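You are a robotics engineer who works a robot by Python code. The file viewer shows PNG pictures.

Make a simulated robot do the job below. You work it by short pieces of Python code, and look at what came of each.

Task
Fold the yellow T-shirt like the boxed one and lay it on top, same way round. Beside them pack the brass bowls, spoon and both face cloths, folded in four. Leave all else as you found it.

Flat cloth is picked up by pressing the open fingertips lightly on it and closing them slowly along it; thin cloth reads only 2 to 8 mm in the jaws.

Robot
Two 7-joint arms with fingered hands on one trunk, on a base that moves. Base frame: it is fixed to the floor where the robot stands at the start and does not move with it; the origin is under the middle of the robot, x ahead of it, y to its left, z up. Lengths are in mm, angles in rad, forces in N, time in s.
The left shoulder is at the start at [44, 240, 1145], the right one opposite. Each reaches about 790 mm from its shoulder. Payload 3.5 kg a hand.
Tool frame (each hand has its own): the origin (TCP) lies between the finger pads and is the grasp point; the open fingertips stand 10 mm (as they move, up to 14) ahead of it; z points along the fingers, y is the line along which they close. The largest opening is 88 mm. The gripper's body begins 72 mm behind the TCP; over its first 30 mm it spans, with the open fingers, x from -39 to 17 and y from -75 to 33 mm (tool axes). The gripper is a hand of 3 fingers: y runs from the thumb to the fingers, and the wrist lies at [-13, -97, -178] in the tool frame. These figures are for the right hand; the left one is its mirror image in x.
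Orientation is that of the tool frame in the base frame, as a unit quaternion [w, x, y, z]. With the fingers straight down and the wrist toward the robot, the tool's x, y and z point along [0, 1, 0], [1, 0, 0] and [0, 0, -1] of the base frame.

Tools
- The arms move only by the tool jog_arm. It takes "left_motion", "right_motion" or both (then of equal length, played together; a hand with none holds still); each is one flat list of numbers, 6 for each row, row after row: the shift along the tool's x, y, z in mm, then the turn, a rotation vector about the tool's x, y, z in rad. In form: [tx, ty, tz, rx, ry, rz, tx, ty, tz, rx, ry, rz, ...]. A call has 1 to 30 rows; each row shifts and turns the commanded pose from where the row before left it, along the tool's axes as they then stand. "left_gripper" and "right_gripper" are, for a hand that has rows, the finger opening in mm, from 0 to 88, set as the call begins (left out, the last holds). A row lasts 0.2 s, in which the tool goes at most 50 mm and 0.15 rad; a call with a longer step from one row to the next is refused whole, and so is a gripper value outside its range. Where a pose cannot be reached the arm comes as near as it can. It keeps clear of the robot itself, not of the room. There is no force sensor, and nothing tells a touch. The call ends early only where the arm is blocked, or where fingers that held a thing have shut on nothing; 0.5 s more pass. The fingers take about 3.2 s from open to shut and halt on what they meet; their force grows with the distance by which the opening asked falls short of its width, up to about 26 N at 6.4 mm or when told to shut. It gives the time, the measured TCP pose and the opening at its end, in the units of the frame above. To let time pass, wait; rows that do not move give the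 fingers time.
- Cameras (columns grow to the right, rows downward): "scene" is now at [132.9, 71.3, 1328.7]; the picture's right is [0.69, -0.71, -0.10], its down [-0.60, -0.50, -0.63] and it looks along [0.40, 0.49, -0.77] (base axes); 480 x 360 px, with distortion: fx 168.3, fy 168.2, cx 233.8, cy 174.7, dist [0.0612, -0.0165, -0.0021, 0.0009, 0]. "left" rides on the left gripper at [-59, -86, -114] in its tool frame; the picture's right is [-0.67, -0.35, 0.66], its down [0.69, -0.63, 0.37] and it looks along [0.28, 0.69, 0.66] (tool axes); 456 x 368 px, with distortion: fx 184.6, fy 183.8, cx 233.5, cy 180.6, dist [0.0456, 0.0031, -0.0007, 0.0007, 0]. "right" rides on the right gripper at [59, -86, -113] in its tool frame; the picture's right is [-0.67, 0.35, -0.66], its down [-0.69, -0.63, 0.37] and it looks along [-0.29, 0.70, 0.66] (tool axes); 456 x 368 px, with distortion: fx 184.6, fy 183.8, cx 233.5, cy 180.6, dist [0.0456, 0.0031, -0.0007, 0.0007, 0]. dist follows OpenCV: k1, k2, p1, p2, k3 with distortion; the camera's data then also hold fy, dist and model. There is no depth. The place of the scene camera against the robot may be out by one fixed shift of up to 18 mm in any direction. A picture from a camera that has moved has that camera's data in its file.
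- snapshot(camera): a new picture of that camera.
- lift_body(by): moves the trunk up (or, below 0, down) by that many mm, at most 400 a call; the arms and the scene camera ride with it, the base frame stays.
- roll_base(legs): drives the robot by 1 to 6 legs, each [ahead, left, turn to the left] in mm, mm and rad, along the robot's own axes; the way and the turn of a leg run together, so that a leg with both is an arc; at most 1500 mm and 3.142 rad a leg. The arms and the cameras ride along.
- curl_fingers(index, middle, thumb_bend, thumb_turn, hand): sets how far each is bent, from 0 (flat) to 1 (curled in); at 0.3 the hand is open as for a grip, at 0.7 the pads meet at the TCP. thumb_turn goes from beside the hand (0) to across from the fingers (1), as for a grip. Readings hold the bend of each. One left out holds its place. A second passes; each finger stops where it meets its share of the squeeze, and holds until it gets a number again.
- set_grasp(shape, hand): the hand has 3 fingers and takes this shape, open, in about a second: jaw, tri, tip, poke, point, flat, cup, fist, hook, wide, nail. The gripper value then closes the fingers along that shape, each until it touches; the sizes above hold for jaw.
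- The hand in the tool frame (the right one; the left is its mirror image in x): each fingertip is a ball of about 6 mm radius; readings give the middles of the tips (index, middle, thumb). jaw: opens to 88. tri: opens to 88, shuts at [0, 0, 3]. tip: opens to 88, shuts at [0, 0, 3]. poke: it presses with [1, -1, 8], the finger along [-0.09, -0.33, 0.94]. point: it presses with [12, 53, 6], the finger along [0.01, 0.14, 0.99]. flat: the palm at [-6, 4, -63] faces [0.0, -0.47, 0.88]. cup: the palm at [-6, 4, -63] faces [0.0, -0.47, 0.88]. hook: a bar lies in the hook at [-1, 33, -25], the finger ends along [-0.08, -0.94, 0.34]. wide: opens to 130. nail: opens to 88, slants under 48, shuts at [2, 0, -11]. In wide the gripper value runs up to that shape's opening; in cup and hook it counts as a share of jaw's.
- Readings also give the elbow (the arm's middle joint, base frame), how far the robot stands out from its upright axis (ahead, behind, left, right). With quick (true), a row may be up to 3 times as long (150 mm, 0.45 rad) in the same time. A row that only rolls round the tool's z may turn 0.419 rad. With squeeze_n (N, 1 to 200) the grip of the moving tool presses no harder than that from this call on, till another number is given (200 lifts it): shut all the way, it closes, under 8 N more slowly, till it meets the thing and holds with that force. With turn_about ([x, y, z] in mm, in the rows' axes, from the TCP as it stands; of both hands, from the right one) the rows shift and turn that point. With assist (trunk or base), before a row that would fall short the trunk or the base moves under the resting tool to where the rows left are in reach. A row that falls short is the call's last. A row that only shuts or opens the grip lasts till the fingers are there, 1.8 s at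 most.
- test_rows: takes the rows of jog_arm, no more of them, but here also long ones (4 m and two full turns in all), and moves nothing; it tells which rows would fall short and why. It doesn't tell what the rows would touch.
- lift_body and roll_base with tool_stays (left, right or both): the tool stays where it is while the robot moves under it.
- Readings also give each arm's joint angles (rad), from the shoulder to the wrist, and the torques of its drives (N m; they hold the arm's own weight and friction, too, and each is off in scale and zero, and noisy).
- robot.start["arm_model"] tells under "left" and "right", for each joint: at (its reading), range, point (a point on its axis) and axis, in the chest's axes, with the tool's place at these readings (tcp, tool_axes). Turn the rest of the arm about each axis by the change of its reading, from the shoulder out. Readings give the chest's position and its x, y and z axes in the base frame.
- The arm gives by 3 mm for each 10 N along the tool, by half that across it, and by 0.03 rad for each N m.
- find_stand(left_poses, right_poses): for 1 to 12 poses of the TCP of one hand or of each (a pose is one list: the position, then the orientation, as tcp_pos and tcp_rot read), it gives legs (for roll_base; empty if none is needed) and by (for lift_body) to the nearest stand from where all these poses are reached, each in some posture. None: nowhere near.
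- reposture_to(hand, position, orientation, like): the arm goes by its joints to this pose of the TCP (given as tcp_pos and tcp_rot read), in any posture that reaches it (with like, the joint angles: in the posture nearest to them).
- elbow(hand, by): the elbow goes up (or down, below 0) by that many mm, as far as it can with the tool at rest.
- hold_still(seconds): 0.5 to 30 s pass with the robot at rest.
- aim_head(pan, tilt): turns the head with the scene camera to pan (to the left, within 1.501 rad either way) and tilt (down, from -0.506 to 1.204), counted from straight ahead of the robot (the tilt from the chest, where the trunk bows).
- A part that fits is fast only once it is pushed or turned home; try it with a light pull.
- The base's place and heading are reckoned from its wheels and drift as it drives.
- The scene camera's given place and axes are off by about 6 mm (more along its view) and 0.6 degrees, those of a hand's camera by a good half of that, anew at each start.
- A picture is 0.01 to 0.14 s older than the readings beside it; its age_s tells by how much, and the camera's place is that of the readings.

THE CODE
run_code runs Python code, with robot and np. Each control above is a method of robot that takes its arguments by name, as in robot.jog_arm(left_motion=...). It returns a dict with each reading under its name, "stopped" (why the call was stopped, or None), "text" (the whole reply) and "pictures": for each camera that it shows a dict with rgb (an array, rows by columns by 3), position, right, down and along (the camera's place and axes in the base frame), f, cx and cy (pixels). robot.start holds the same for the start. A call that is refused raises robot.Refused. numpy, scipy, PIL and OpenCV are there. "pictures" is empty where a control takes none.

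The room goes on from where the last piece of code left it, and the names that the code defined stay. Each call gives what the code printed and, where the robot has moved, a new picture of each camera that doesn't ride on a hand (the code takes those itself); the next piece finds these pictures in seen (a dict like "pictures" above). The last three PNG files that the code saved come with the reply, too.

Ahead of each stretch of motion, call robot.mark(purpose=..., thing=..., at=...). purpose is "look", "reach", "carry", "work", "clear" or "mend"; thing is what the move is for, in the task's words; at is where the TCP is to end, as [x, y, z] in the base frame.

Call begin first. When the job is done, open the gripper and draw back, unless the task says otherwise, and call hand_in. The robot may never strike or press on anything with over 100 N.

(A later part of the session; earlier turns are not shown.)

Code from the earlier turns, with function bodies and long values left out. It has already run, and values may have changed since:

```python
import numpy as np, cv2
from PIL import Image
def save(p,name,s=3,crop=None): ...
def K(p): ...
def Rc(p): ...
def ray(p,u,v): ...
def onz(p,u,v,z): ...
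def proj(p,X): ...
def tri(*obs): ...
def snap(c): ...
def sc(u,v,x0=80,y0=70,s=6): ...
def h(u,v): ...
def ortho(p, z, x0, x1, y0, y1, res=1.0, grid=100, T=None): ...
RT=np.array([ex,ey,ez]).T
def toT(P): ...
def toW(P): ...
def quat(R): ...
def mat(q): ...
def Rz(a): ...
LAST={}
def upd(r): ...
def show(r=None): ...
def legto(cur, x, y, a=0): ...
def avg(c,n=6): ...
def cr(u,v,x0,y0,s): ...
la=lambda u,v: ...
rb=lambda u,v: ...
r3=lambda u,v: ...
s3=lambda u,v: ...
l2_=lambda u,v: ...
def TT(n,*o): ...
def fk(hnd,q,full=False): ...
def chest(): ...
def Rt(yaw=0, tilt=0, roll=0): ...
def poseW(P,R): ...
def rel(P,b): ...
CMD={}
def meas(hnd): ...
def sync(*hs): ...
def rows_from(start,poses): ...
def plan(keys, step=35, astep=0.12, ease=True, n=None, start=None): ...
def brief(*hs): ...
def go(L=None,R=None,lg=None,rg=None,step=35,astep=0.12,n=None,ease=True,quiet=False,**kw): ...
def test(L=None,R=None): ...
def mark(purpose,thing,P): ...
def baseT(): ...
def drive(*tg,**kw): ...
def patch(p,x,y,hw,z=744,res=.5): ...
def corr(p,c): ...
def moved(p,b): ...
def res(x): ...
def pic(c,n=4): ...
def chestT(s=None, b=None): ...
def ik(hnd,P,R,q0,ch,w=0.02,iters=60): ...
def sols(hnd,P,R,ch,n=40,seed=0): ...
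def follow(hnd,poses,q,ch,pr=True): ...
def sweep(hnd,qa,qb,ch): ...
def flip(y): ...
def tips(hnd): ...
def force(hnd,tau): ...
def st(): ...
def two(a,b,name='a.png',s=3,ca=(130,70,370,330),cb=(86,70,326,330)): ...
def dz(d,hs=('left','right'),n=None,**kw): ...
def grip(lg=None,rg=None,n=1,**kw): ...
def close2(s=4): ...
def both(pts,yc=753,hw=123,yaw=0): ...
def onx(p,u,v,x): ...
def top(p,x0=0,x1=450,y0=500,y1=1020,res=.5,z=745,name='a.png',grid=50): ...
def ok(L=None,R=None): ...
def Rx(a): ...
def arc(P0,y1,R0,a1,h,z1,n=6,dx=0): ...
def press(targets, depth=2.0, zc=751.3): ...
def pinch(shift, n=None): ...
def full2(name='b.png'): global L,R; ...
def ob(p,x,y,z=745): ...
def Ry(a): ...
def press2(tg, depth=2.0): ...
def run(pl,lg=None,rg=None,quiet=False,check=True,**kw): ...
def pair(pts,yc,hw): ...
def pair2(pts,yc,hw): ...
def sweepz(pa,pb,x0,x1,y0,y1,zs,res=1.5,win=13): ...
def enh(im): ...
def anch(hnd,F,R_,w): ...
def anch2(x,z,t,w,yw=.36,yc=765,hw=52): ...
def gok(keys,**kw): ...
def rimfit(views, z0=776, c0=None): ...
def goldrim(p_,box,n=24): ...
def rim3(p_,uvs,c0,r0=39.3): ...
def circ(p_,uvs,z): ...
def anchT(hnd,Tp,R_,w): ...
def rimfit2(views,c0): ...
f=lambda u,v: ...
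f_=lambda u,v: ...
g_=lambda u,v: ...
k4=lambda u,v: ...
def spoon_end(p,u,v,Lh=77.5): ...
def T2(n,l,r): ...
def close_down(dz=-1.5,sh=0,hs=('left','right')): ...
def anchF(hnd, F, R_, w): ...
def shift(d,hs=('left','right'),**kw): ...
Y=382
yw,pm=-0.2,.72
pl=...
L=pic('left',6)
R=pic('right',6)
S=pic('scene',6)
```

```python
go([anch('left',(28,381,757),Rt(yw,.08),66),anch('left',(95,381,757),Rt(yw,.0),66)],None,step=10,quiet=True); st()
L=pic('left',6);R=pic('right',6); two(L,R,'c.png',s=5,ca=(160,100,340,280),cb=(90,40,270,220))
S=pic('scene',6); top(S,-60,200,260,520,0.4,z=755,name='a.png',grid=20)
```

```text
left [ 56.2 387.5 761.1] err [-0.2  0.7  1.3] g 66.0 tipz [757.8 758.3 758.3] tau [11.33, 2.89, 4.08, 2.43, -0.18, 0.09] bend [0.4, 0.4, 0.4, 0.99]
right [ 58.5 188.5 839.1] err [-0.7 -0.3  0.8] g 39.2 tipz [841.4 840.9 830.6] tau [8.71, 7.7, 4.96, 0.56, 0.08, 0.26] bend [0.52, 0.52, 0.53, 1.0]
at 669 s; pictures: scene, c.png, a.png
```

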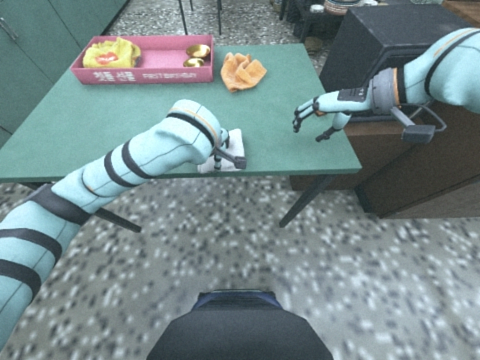

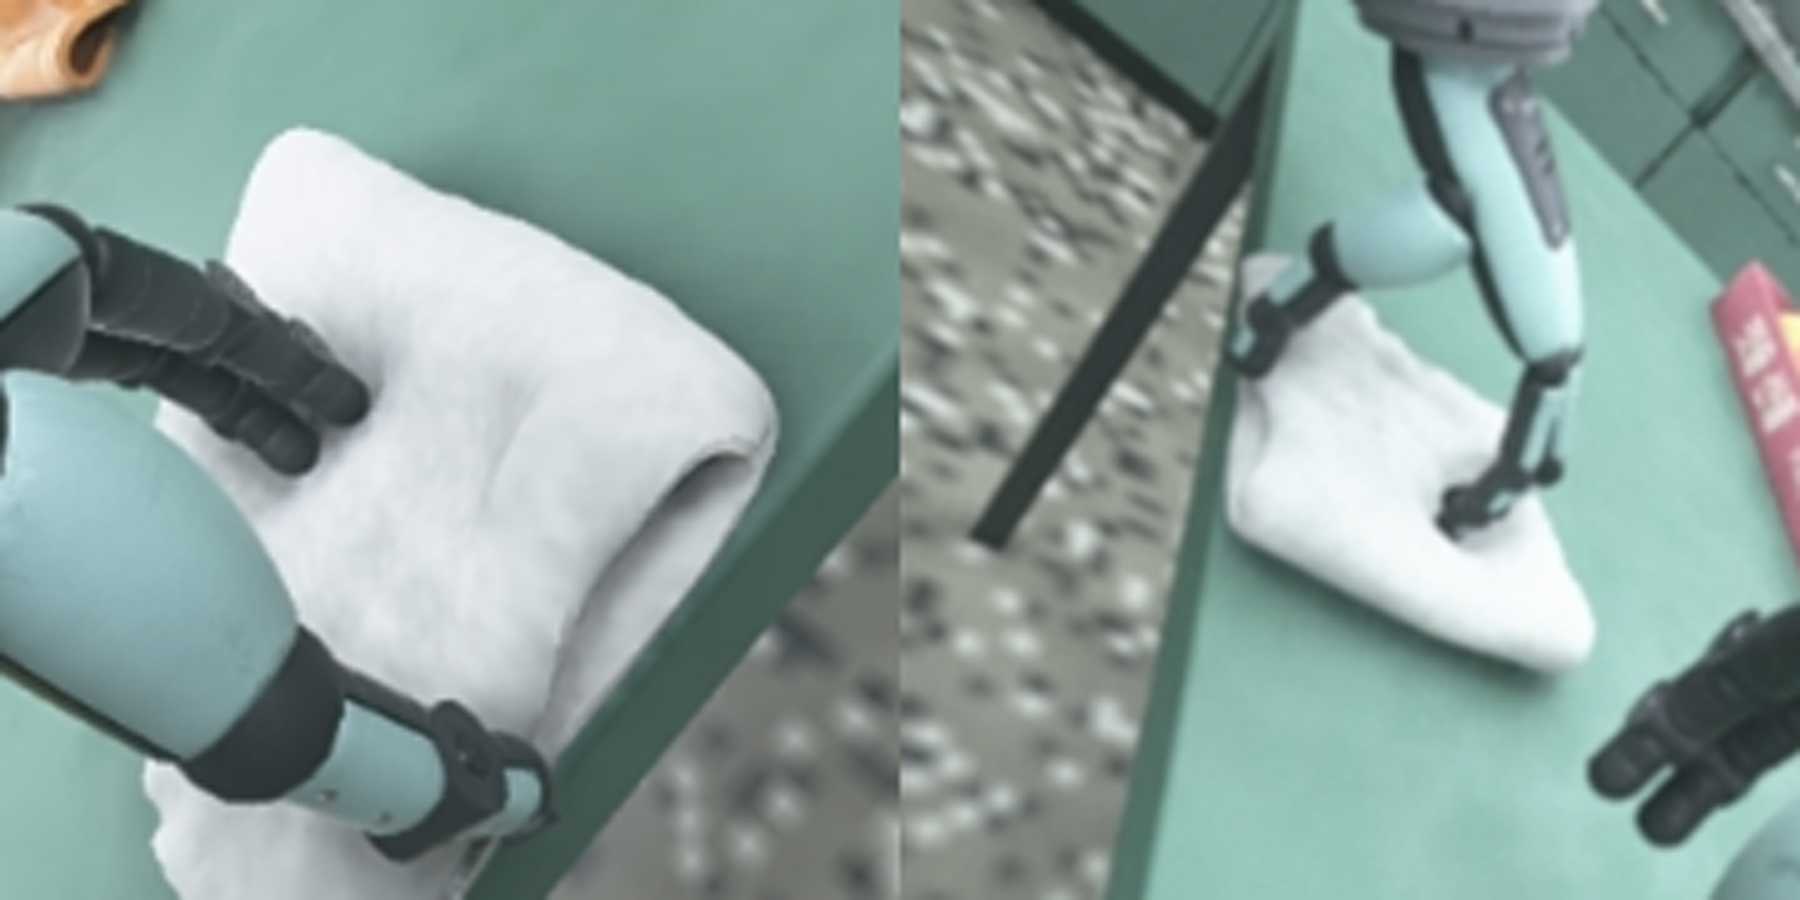

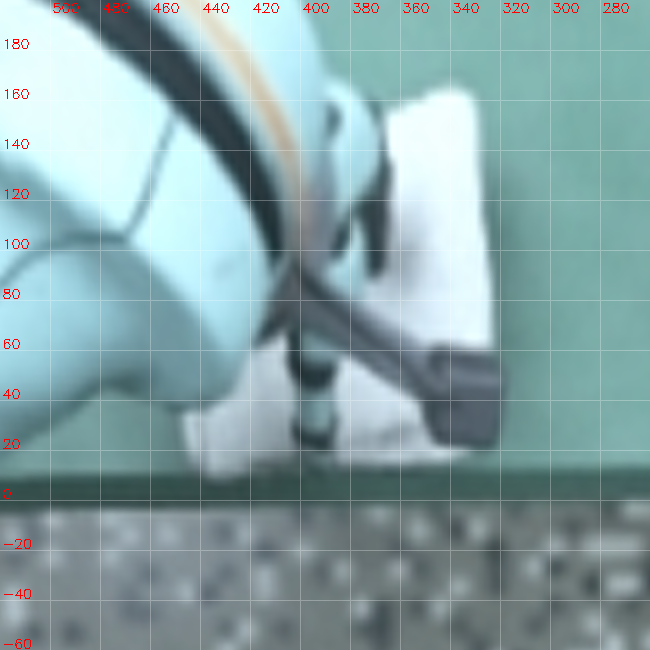

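```python
Y=390
go([anch('left',(92,383,780),Rt(yw,.05),66),anch('left',(66,Y,790),Rt(yw,.2),66)],None,step=14,quiet=True); st()
full2('c.png')
a_=top(L,-20,220,280,500,0.4,z=755,name=None,grid=20); b_=top(R,-20,220,280,500,0.4,z=755,name=None,grid=20); Image.fromarray(np.hstack([a_,b_])).save('a.png')
pm=1.1
seq=[anch('left',(66,Y,757.5),Rt(yw,.25),66)]
seq2=[anch('left',(52,Y,757.5),Rt(yw,.5),66),anch('left',(40,Y,757.5),Rt(yw,.85),66),anch('left',(30,Y,757.5),Rt(yw,1.1),66),anch('left',(17,Y,757.5),Rt(yw,pm),66)]
seq3=[anch('left',(14,Y,758),Rt(yw,pm),4)]
q_=follow('left',[CMD['left']]+seq+seq2+seq3,np.array(LAST['left_joint angles']),chestT()); print(ok(seq+seq2+seq3,None))
```

```text
left [ 26.4 396.5 785.3] err [-1.1  0.8  0.3] g 66.4 tipz [789.9 789.8 774.6] tau [10.96, 2.56, 4.46, 2.71, -0.44, -0.17] bend [0.4, 0.4, 0.4, 0.99]
right [ 58.7 188.5 839.1] err [-0.5 -0.3  0.8] g 39.2 tipz [841.4 840.9 830.6] tau [8.91, 7.29, 4.85, 0.45, 0.04, 0.28] bend [0.52, 0.52, 0.53, 1.0]
  left [ 28. 396. 785.] [ 1.23  0.65 -0.75  2.29  1.2  -2.25  1.91] 0.0 0.0 [-111.  691.  811.]
  left [ 28. 396. 751.] [ 1.14  0.67 -0.84  2.29  0.95 -2.09  1.83] 0.1 0.001 [-129.  702.  793.]
  left [ 17. 395. 741.] [ 1.06  0.71 -1.01  2.37  0.48 -1.94  1.86] 0.0 0.0 [-151.  719.  779.]
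  left [ 12. 394. 730.] [ 1.01  0.75 -1.28  2.3  -0.16 -1.79  2.03] 0.0 0.0 [-169.  732.  769.]
  left [ 10. 392. 724.] [ 0.98  0.73 -1.4   2.16 -0.54 -1.78  2.21] 0.0 0.0 [-177.  729.  759.]
  left [ -3. 392. 724.] [ 0.96  0.73 -1.42  2.19 -0.56 -1.81  2.2 ] 0.0 0.0 [-183.  729.  755.]
  left [  8. 389. 752.] [ 1.    0.73 -1.37  2.24 -0.48 -1.8   2.13] 0.1 0.0 [-171.  728.  764.]
True
at 670 s; pictures: scene, c.png, a.png
```

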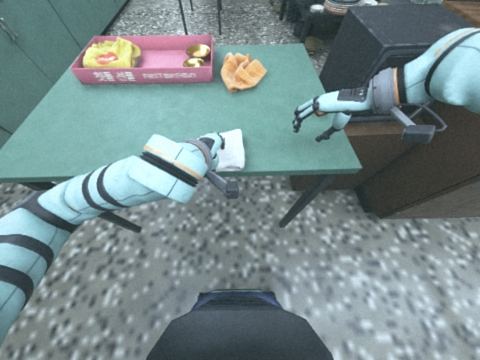

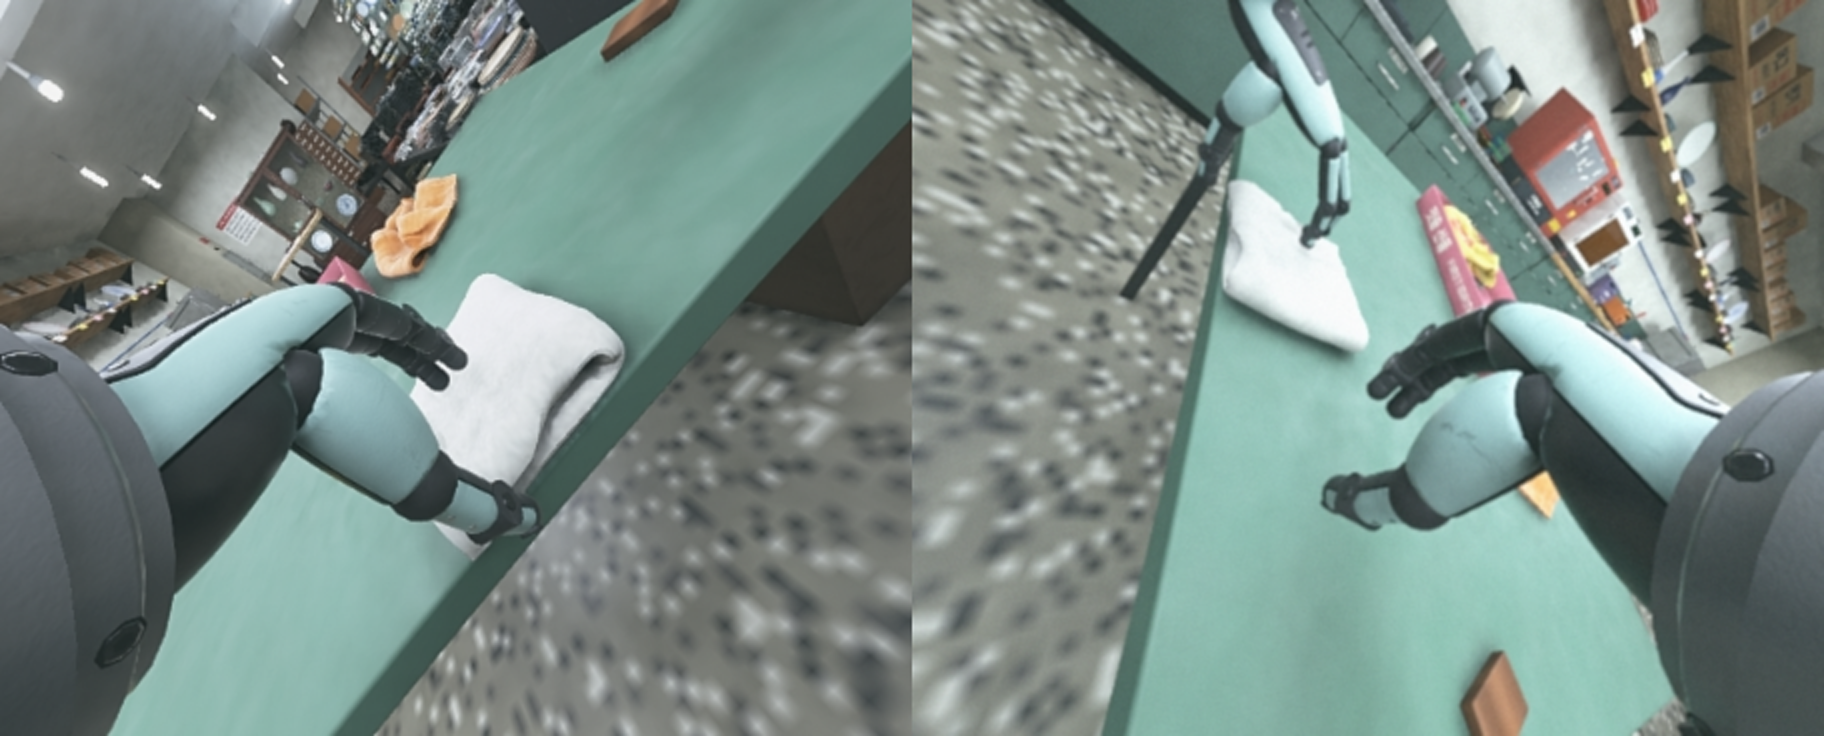

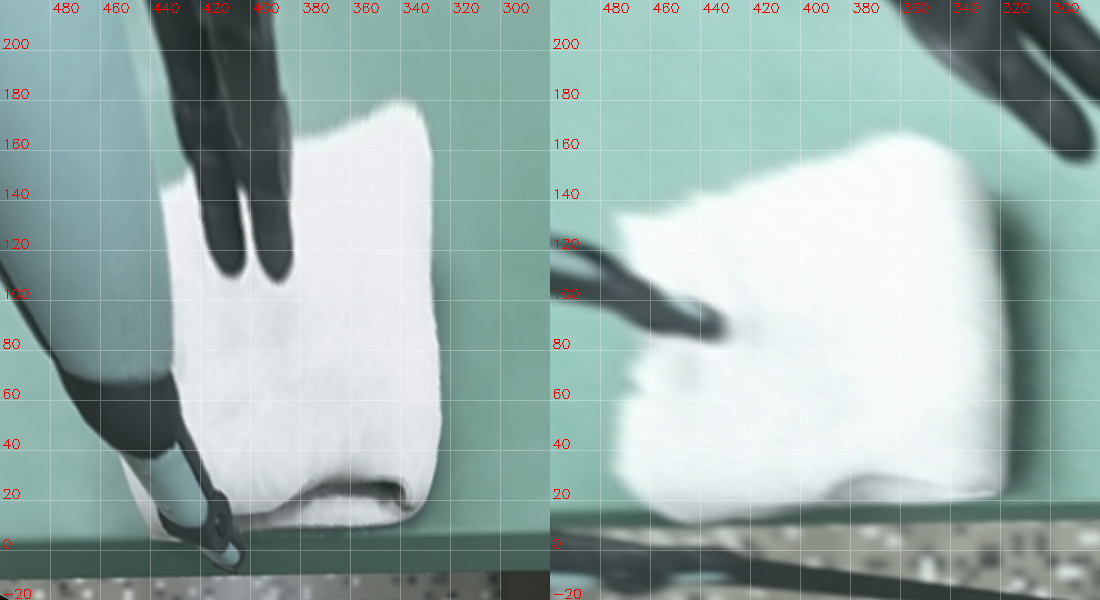

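```python
mark('reach','white face cloth',(8,389,752))
go(seq,None,step=10,quiet=True)
go(seq2,None,step=10,astep=0.08); st()
L=pic('left',6);R=pic('right',6); two(L,R,'c.png',s=5,ca=(160,100,340,280),cb=(70,40,250,220))
```

```text
left [ -3.9 392.6 724.7] err [-0.7  0.6  0.7] 0.006 grip 66.0 q [0.956, 0.717, -1.415, 2.196, -0.555, -1.815, 2.18] el [-186.  731.  753.]
left [ -3.9 392.6 724.7] err [-0.7  0.6  0.7] g 66.0 tipz [756.7 758.3 688.2] tau [7.03, 2.27, 3.01, 4.06, -0.1, -0.04] bend [0.41, 0.4, 0.4, 0.99]
right [ 58.5 188.6 839.1] err [-0.7 -0.2  0.8] g 39.2 tipz [841.3 840.9 830.7] tau [8.77, 7.19, 4.91, 0.54, 0.06, 0.3] bend [0.52, 0.52, 0.53, 1.0]
at 675 s; pictures: scene, c.png
```

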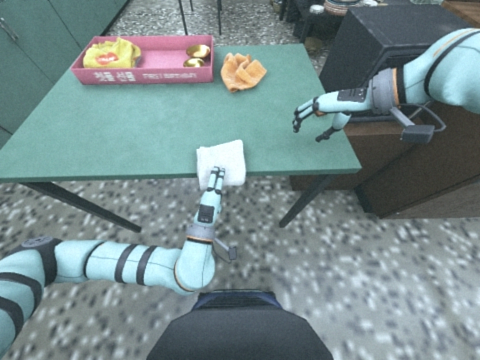

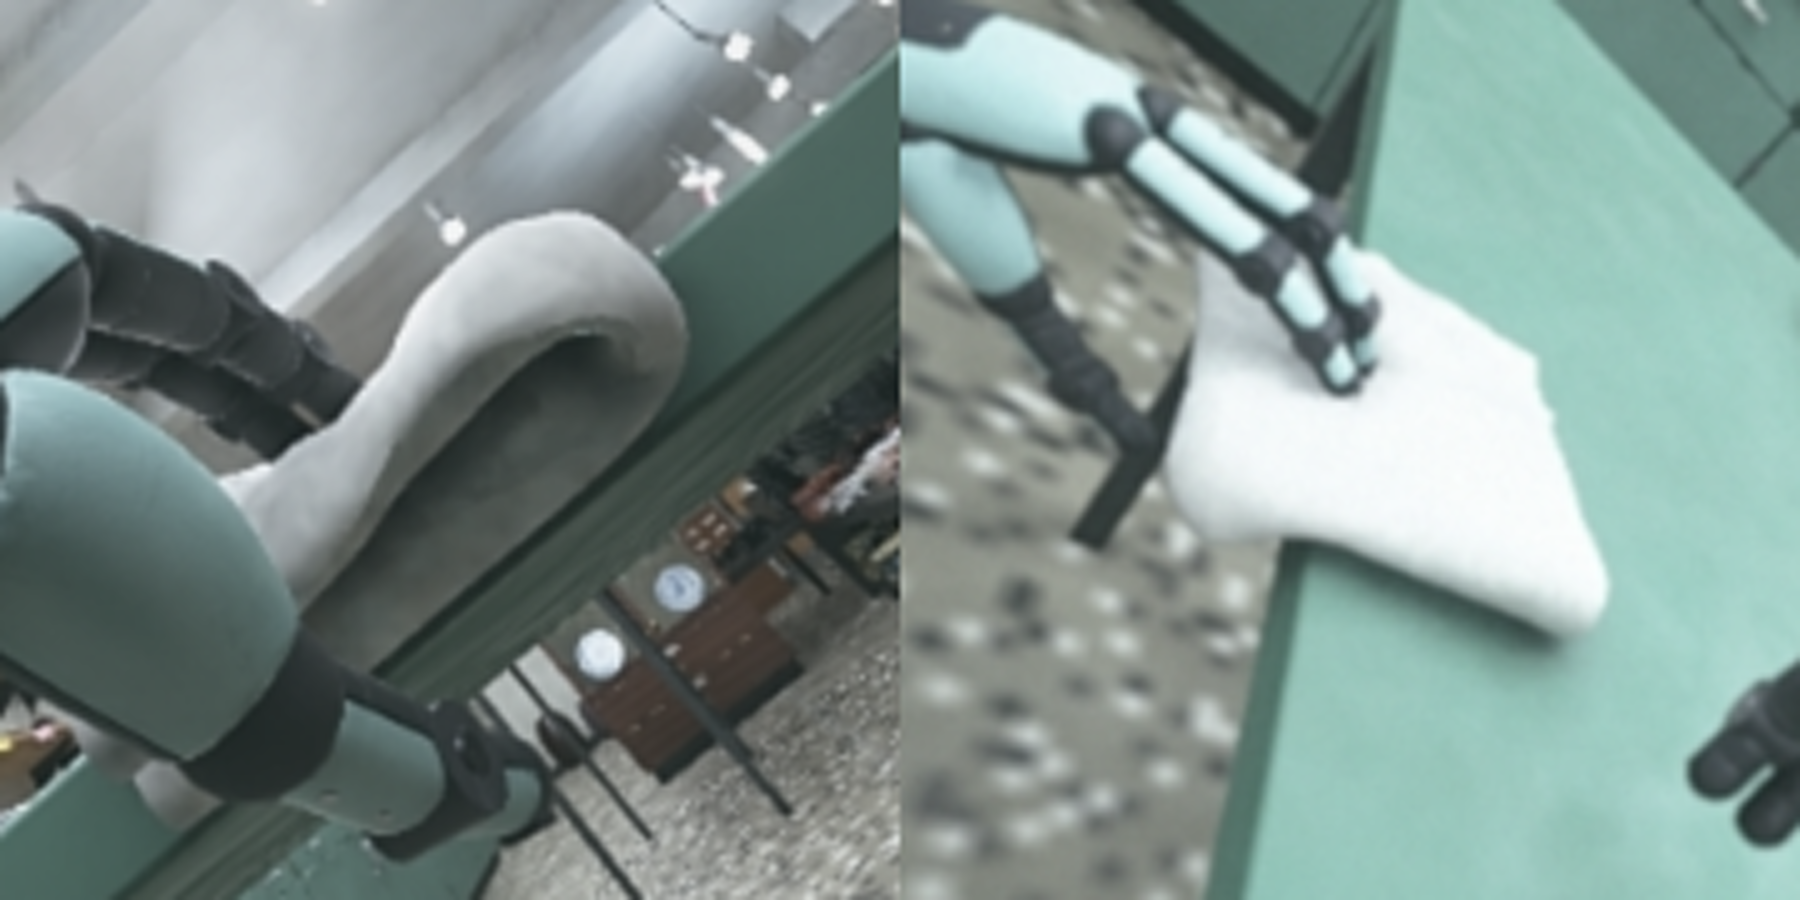

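```python
L=pic('left',10);R=pic('right',10); S=pic('scene',10)
TT('flap corner',(L,292,186),(R,131,148))
cL=toT(L['position']); print(cL.round())
def rayT(p,u,v):
    c0=toT(p['position']); a=toT(onz(p,u,v,c0[2]-100)); b=toT(onz(p,u,v,c0[2]+100)); d=(a-c0); d/=np.linalg.norm(d)
    ax=np.array(p['along'])@RT
    return c0,(d if d@ax>0 else -d)
for nm,uv in (('lower crease',(250,222)),('lower crease',(238,232)),('table lower edge',(250,228)),('upper crease',(235,200))):
    c0,d=rayT(L,*uv); print(nm,[ (c0+d*(x_-c0[0])/d[0]).round(1).tolist() for x_ in (-20,0,15)])
save(L,'a.png',7,(170,130,320,280)); save(R,'b.png',10,(100,80,200,170))
```

```text
flap corner [  6.2 340.8 710.6] [1.7, 1.7]
[-153.  360.  696.]
lower crease [[-20.0, 383.7, 708.9], [0.0, 387.4, 710.9], [15.0, 390.1, 712.4]]
lower crease [[-20.0, 395.1, 709.0], [0.0, 400.5, 711.0], [15.0, 404.5, 712.5]]
table lower edge [[-20.0, 386.4, 705.7], [0.0, 390.5, 707.3], [15.0, 393.5, 708.4]]
upper crease [[-20.0, 382.2, 728.2], [0.0, 385.6, 733.2], [15.0, 388.2, 736.8]]
at 675 s; pictures: a.png, b.png
```

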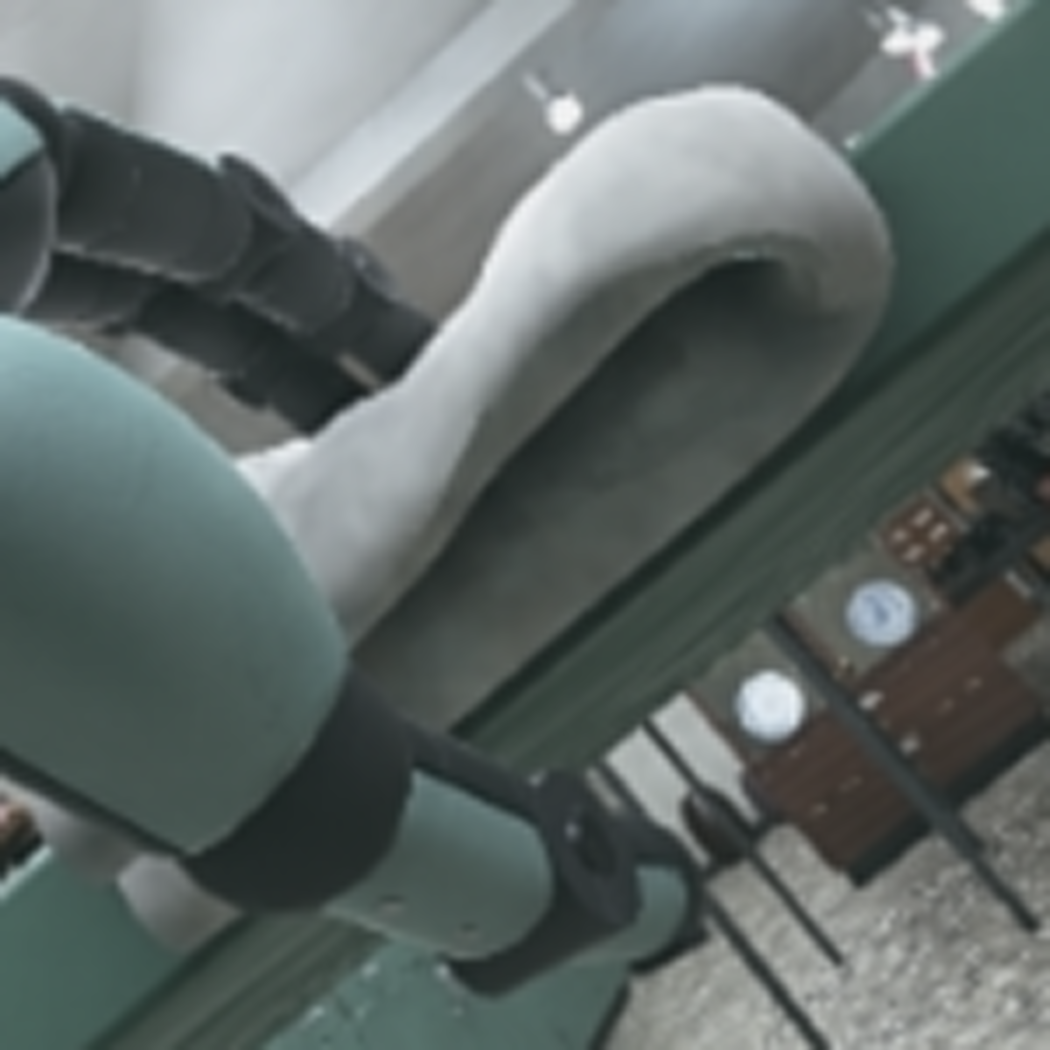

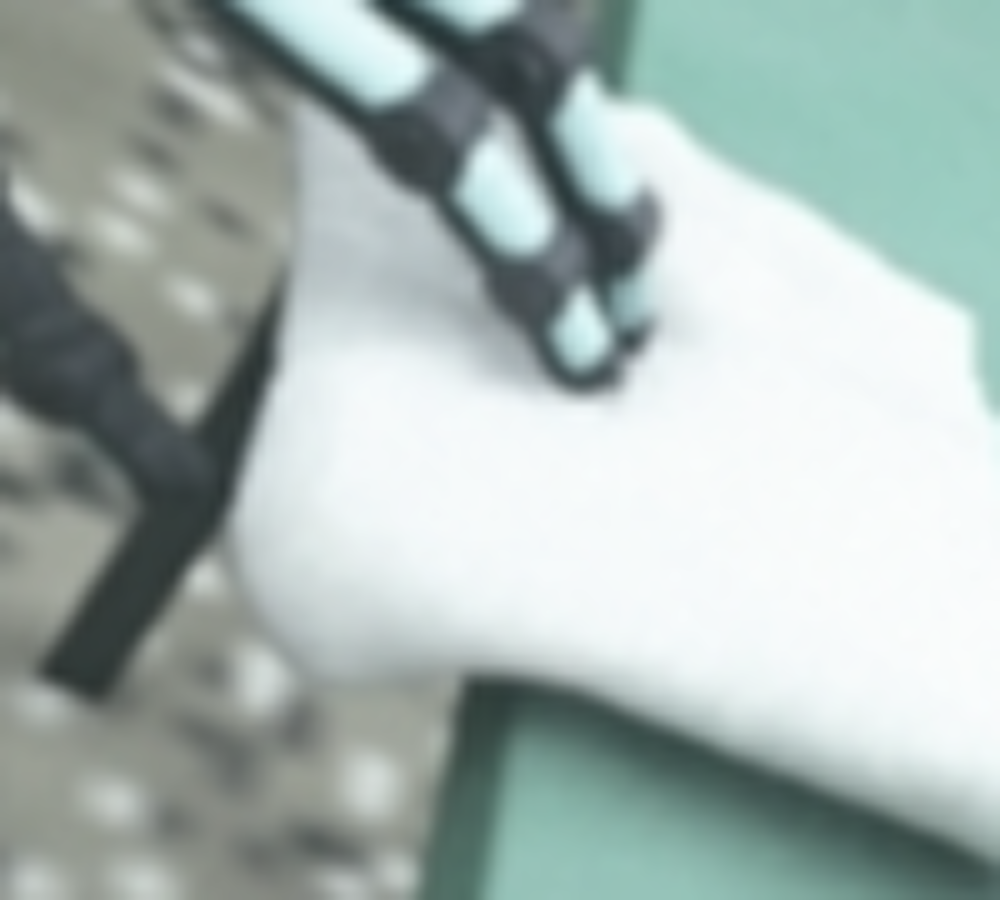

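```python
def TFpose(hnd,T_,F_,Y_,yw_):
    dx=(F_[0]-T_[0])/np.cos(yw_); dz=F_[1]-T_[1]; w=np.hypot(dx,dz)-12.3; p=np.arctan2(dz,dx)
    return anch(hnd,(F_[0],Y_,F_[1]),Rt(yw_,p),w),w,p
K1=TFpose('left',(2,698),(53,757.5),Y,yw); print(K1[1:])
go([anch('left',(53,Y,757.5),Rt(yw,K1[2]),66)],None,step=8,quiet=True); st(); print(tips('left').round(1))
L=pic('left',6);R=pic('right',6); two(L,R,'c.png',s=5,ca=(160,100,340,280),cb=(70,40,250,220))
```

```text
(np.float64(66.74510499359153), np.float64(0.8522064326498862))
left [ 24.3 394.8 731.4] err [-1.1  1.2  1.4] g 67.0 tipz [758.5 758.4 699.7] tau [7.44, 3.47, 3.34, 3.77, -0.04, 0.07] bend [0.4, 0.4, 0.4, 0.99]
right [ 58.5 188.6 839.1] err [-0.7 -0.1  0.8] g 39.2 tipz [841.3 840.9 830.7] tau [8.87, 7.79, 5.04, 0.58, 0.05, 0.25] bend [0.52, 0.52, 0.53, 1.0]
[[ 51.6 385.  758.5]
 [ 54.1 398.1 758.4]
 [  0.8 399.3 699.7]]
at 676 s; pictures: scene, c.png
```

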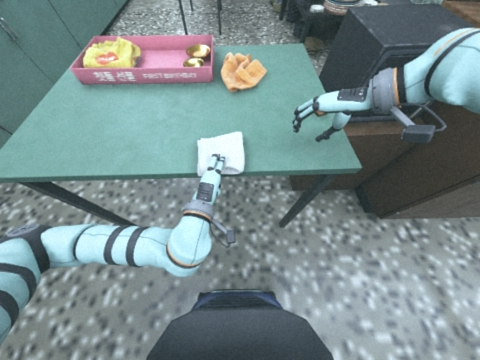

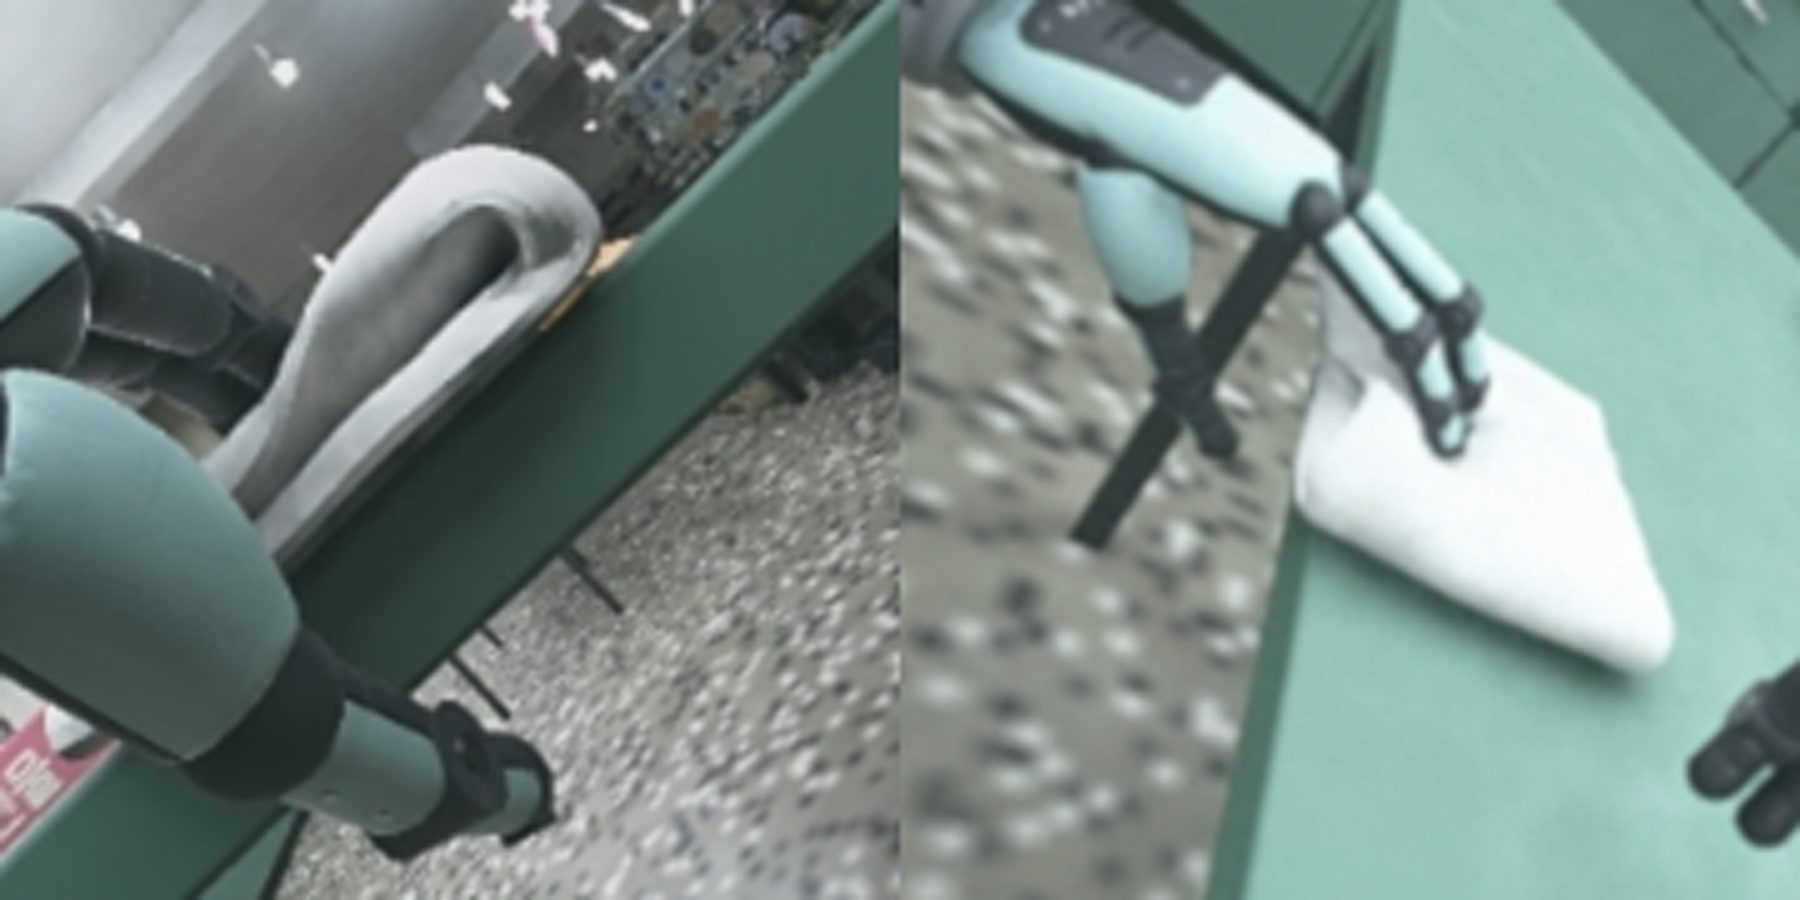

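```python
def TFrows(hnd,keys,Y_,yw_,hold=1):
    ws=np.array([TFpose(hnd,a,b,Y_,yw_)[1] for a,b in keys]); K=np.array([[*a,*b] for a,b in keys],float)
    n=int(np.ceil((ws[0]-ws[-1])/5.5)); out=[]
    for w in np.linspace(ws[0],ws[-1],n+1)[1:]:
        k=[np.interp(-w,-ws,K[:,i]) for i in range(4)]; out.append(TFpose(hnd,k[:2],k[2:],Y_,yw_)[0])
    return {hnd:out+[out[-1]]*hold},ws[-1]
pl,w_=TFrows('left',[((2,698),(53,757.5)),((6,712),(51,757.5)),((7,725),(43,757.5)),((7,731),(28,757.5))],Y,yw); print(w_)
run(pl,float(round(w_)),None,quiet=True); st(); print(tips('left').round(1))
L=pic('left',6);R=pic('right',6); two(L,R,'c.png',s=5,ca=(160,100,340,280),cb=(70,40,250,220))
```

```text
21.77889800296811
left [ 14.  391.8 747.5] err [-1.1  1.3  1.4] g 17.6 tipz [756.5 757.4 740.9] tau [7.39, 3.51, 3.25, 3.49, 0.0, -0.05] bend [0.62, 0.61, 0.65, 1.0]
right [ 58.3 188.6 839.3] err [-0.9 -0.1  1. ] g 39.2 tipz [841.6 841.1 830.8] tau [8.72, 7.11, 4.85, 0.37, 0.05, 0.26] bend [0.52, 0.52, 0.53, 1.0]
[[ 24.6 384.3 756.5]
 [ 27.9 398.2 757.4]
 [  9.8 391.2 740.9]]
at 679 s; pictures: scene, c.png
```

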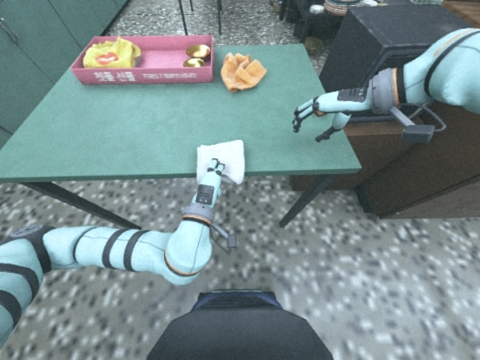

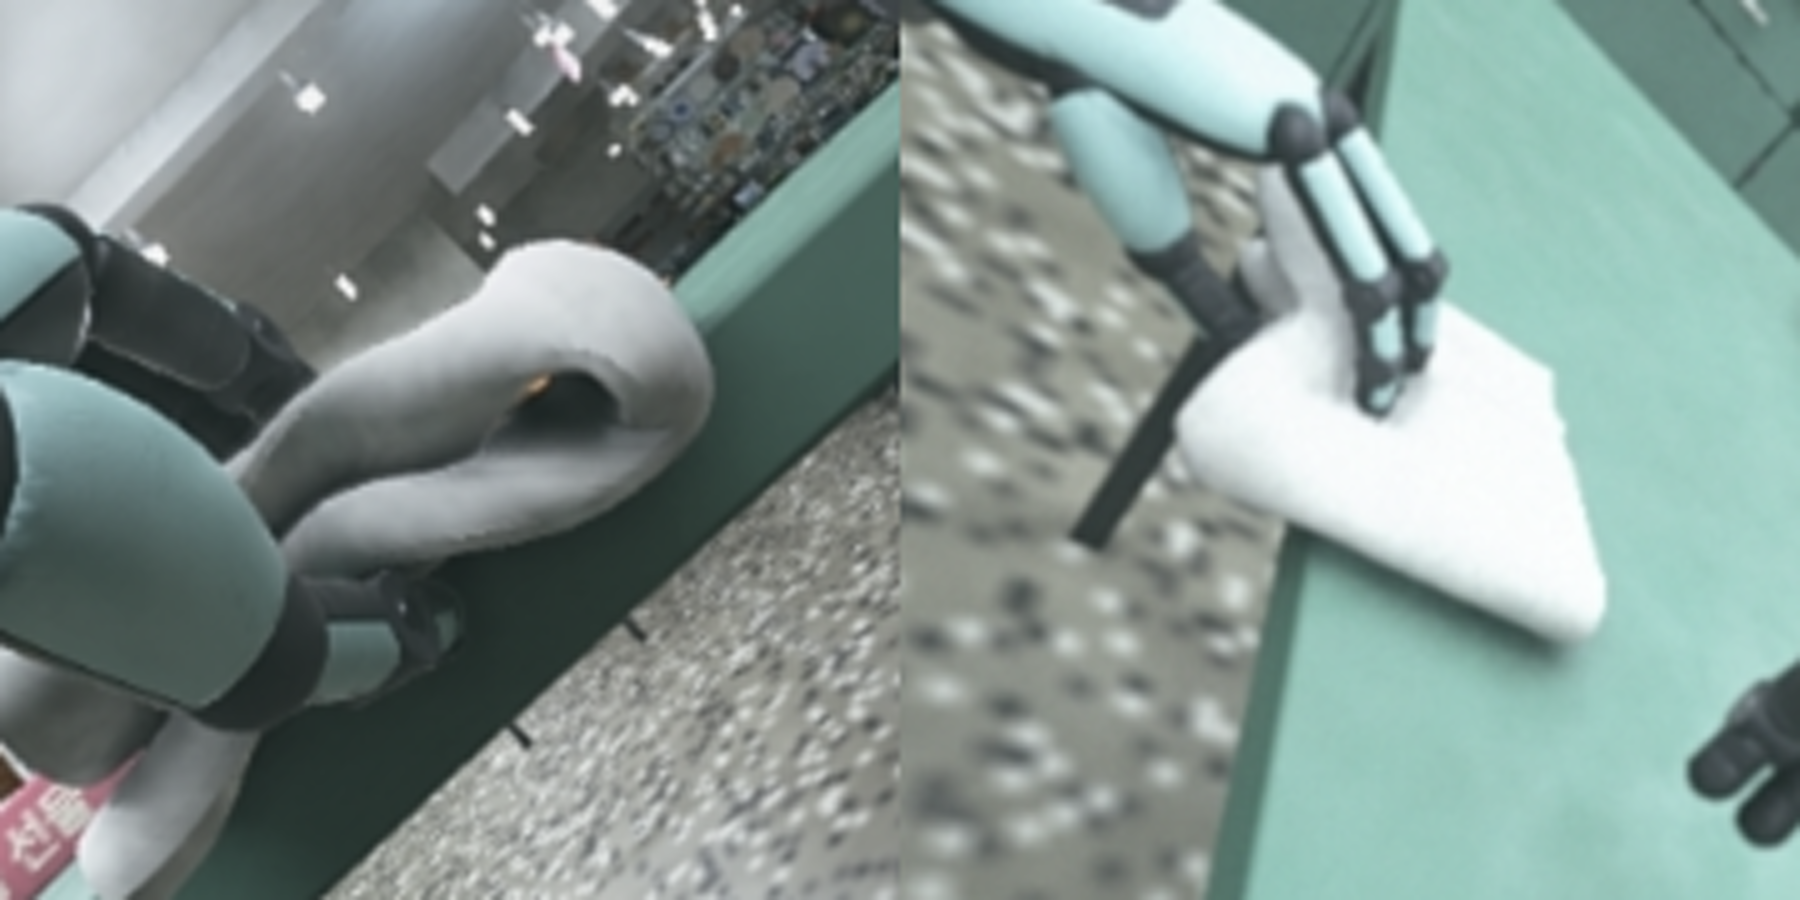

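```python
pl=plan({'left':[anch('left',(17,Y,757),Rt(yw,.95),5)]},n=3,ease=False); pl['left']+=[pl['left'][-1]]*3
run(pl,0,None,quiet=True); st()
mark('carry','white face cloth',(530,635,765))
go([(CMD['left'][0]+[12,0,38],Rt(yw,.85))],None,step=12,quiet=True); st()
L=pic('left',6);R=pic('right',6); two(L,R,'c.png',s=5,ca=(160,100,340,280),cb=(70,40,250,220))
```

```text
left [  9.1 390.4 752.6] err [-0.4  0.9  0.9] g 12.0 tipz [762.  760.9 749.6] tau [7.79, 2.73, 3.7, 4.25, -0.47, -0.13] bend [0.65, 0.64, 0.67, 1.0]
right [ 58.5 188.6 839.2] err [-0.7 -0.1  0.9] g 39.2 tipz [841.4 841.  830.8] tau [8.67, 7.33, 4.76, 0.35, 0.03, 0.29] bend [0.52, 0.52, 0.53, 1.0]
left [ 21.  390.6 790. ] err [-0.5  1.1  0.3] g 11.6 tipz [798.5 796.5 786.1] tau [8.74, 3.21, 4.0, 4.13, -0.66, -0.1] bend [0.65, 0.65, 0.67, 1.0]
right [ 58.6 188.5 839.1] err [-0.6 -0.2  0.8] g 39.2 tipz [841.3 840.9 830.7] tau [8.71, 7.55, 4.89, 0.48, 0.06, 0.29] bend [0.52, 0.52, 0.53, 1.0]
at 689 s; pictures: scene, c.png
```

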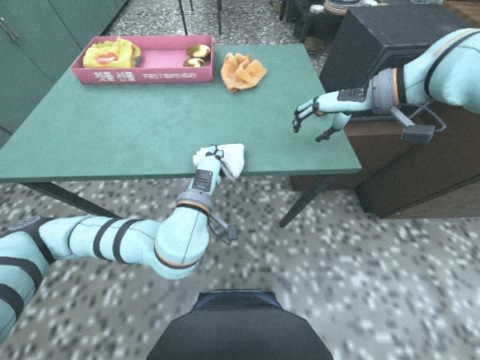

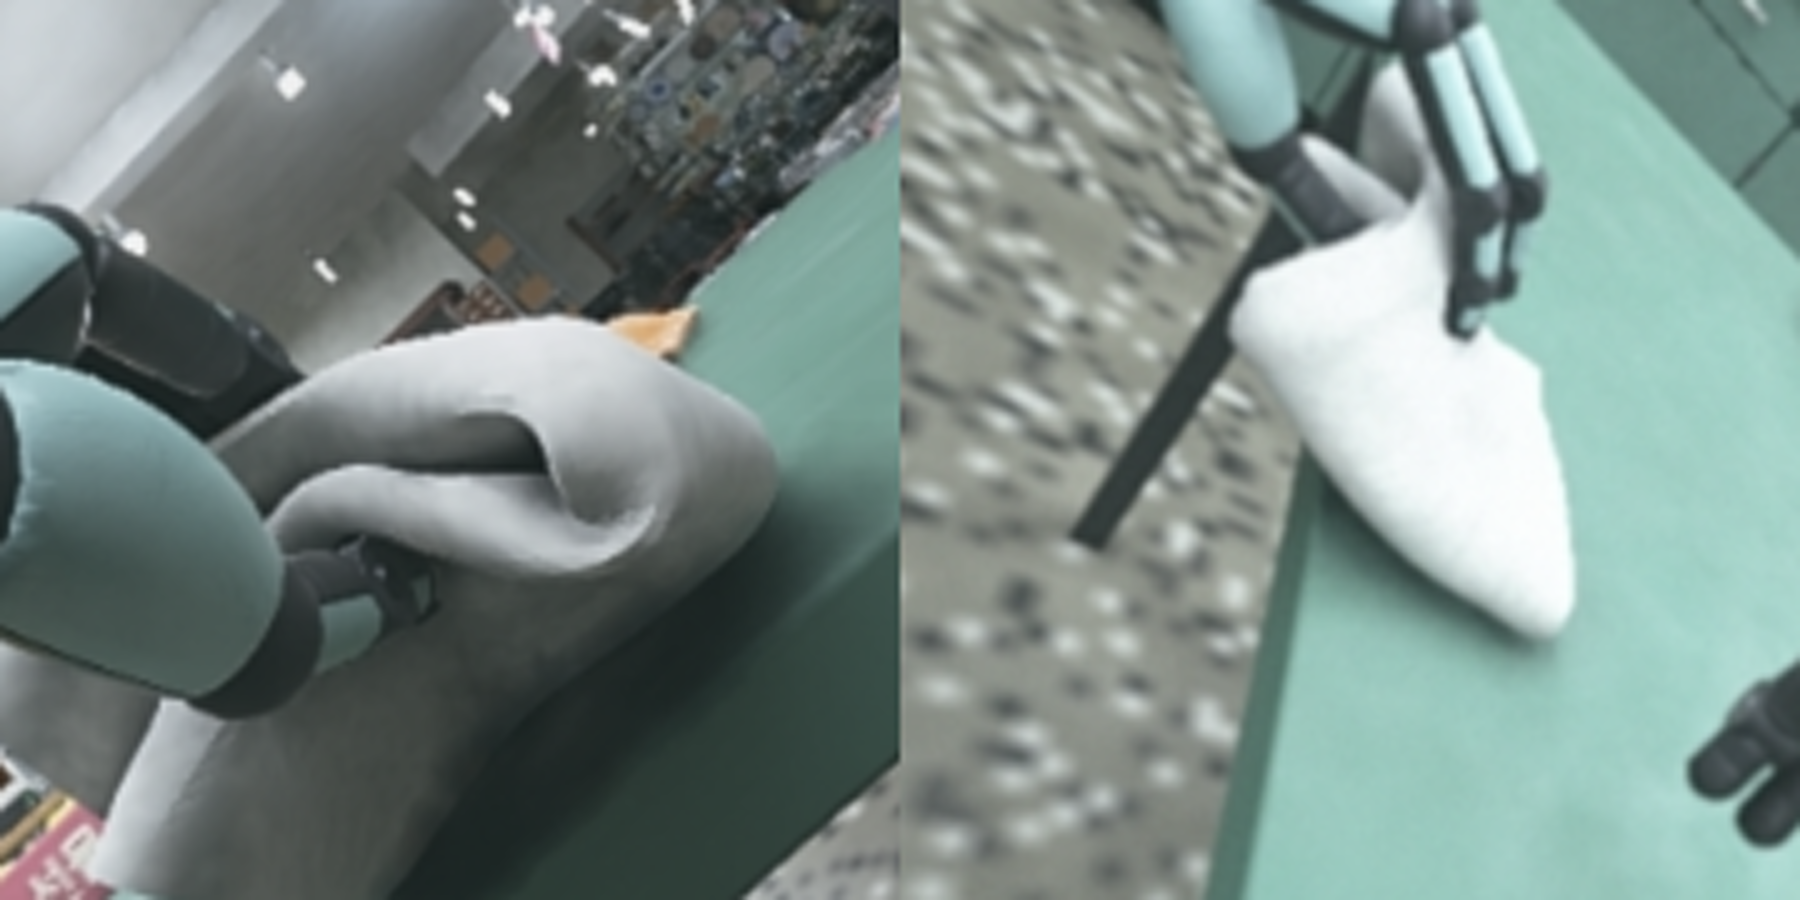

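```python
go([((60,410,870),Rt(yw,.75)),((170,530,915),Rt(yw,.65)),((270,632,915),Rt(yw,.6))],None,step=26); st()
full2('c.png'); print(toT(LAST['right_elbow']).round())
```

```text
left [269.1 632.9 915.3] err [-0.9  0.9  0.3] 0.006 grip 9.2 q [1.356, 1.237, -0.639, 1.588, 1.054, -0.827, 0.843] el [-154.  816.  938.]
left [269.1 632.9 915.3] err [-0.9  0.9  0.3] g 9.2 tipz [919.6 919.5 910.6] tau [13.14, 8.19, 6.42, 1.29, -0.41, 0.41] bend [0.66, 0.66, 0.67, 1.0]
right [ 58.8 189.1 838.7] err [-0.4  0.3  0.4] g 39.2 tipz [840.9 840.5 830.3] tau [8.73, 7.56, 4.87, 0.59, 0.07, 0.26] bend [0.52, 0.52, 0.53, 1.0]
[-191. -140.  964.]
at 698 s; pictures: scene, c.png
```

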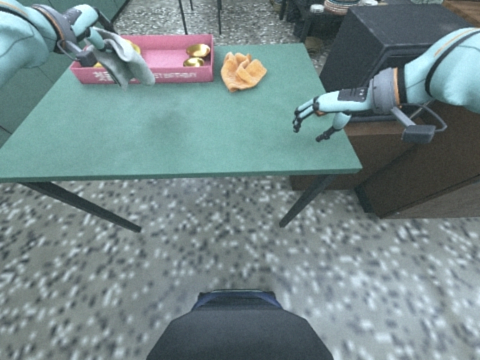

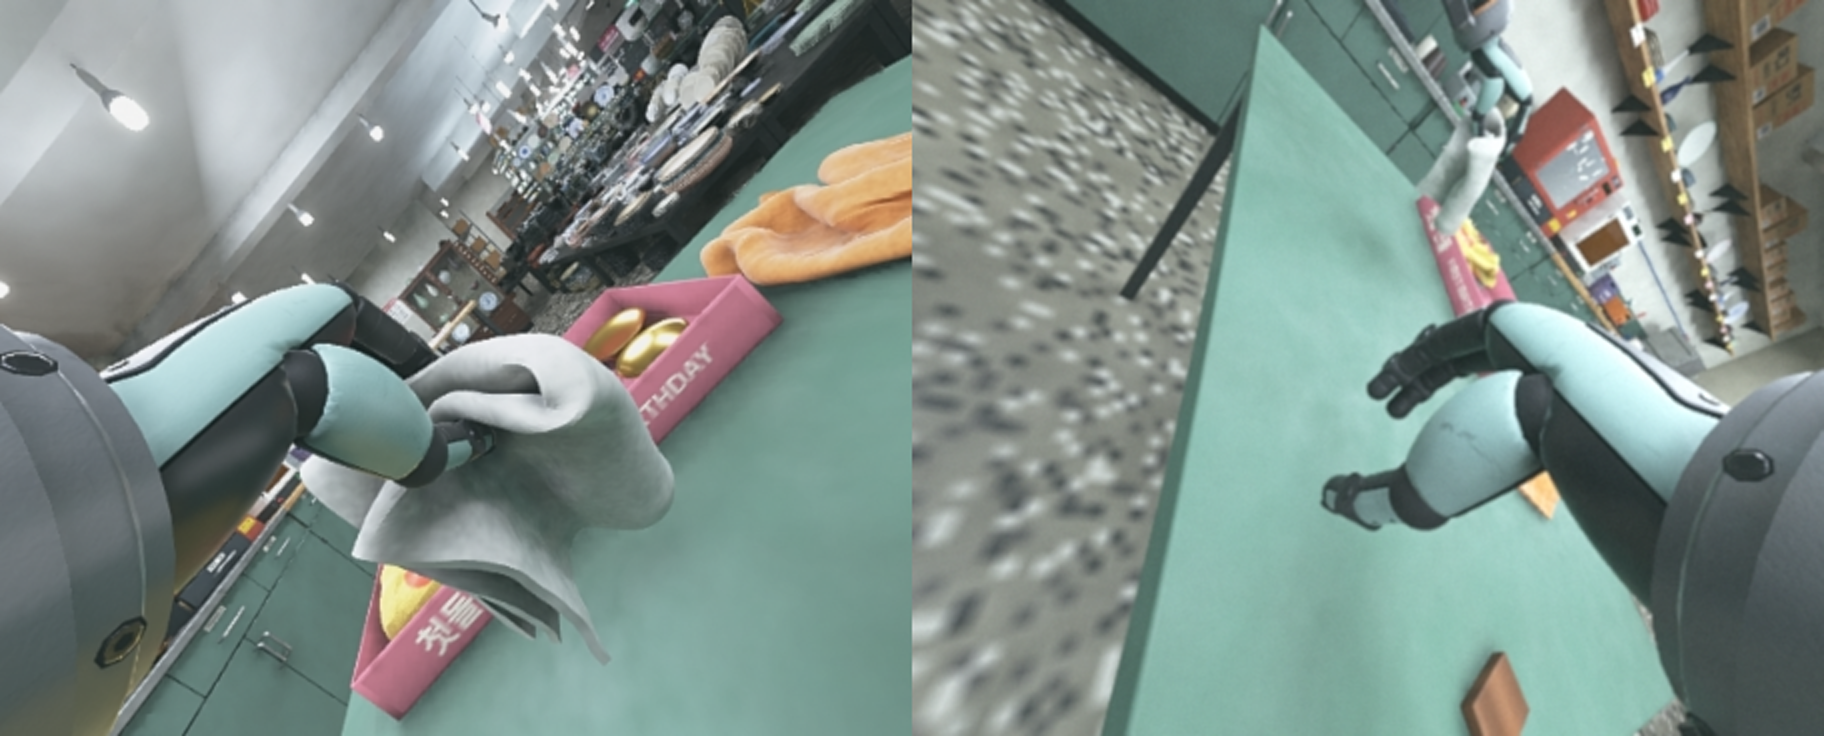

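```python
drive((-241,375,0)); brief()
full2('c.png'); S=pic('scene',8); save(S,'a.png',6,(60,0,260,150))
```

```text
base [-243.714  378.216    0.013] None
left [517.6 664.2 916.2] err [0. 0. 0.] 0.0 grip 9.2 q [1.361, 1.237, -0.642, 1.585, 1.066, -0.833, 0.838] el [ 94. 843. 939.]
right [310.8 218.8 839.2] err [0. 0. 0.] 0.0 grip 39.2 q [1.316, 1.422, -0.742, 2.011, 2.073, -0.995, 0.005] el [  63. -112.  964.]
at 702 s; pictures: scene, c.png, a.png
```

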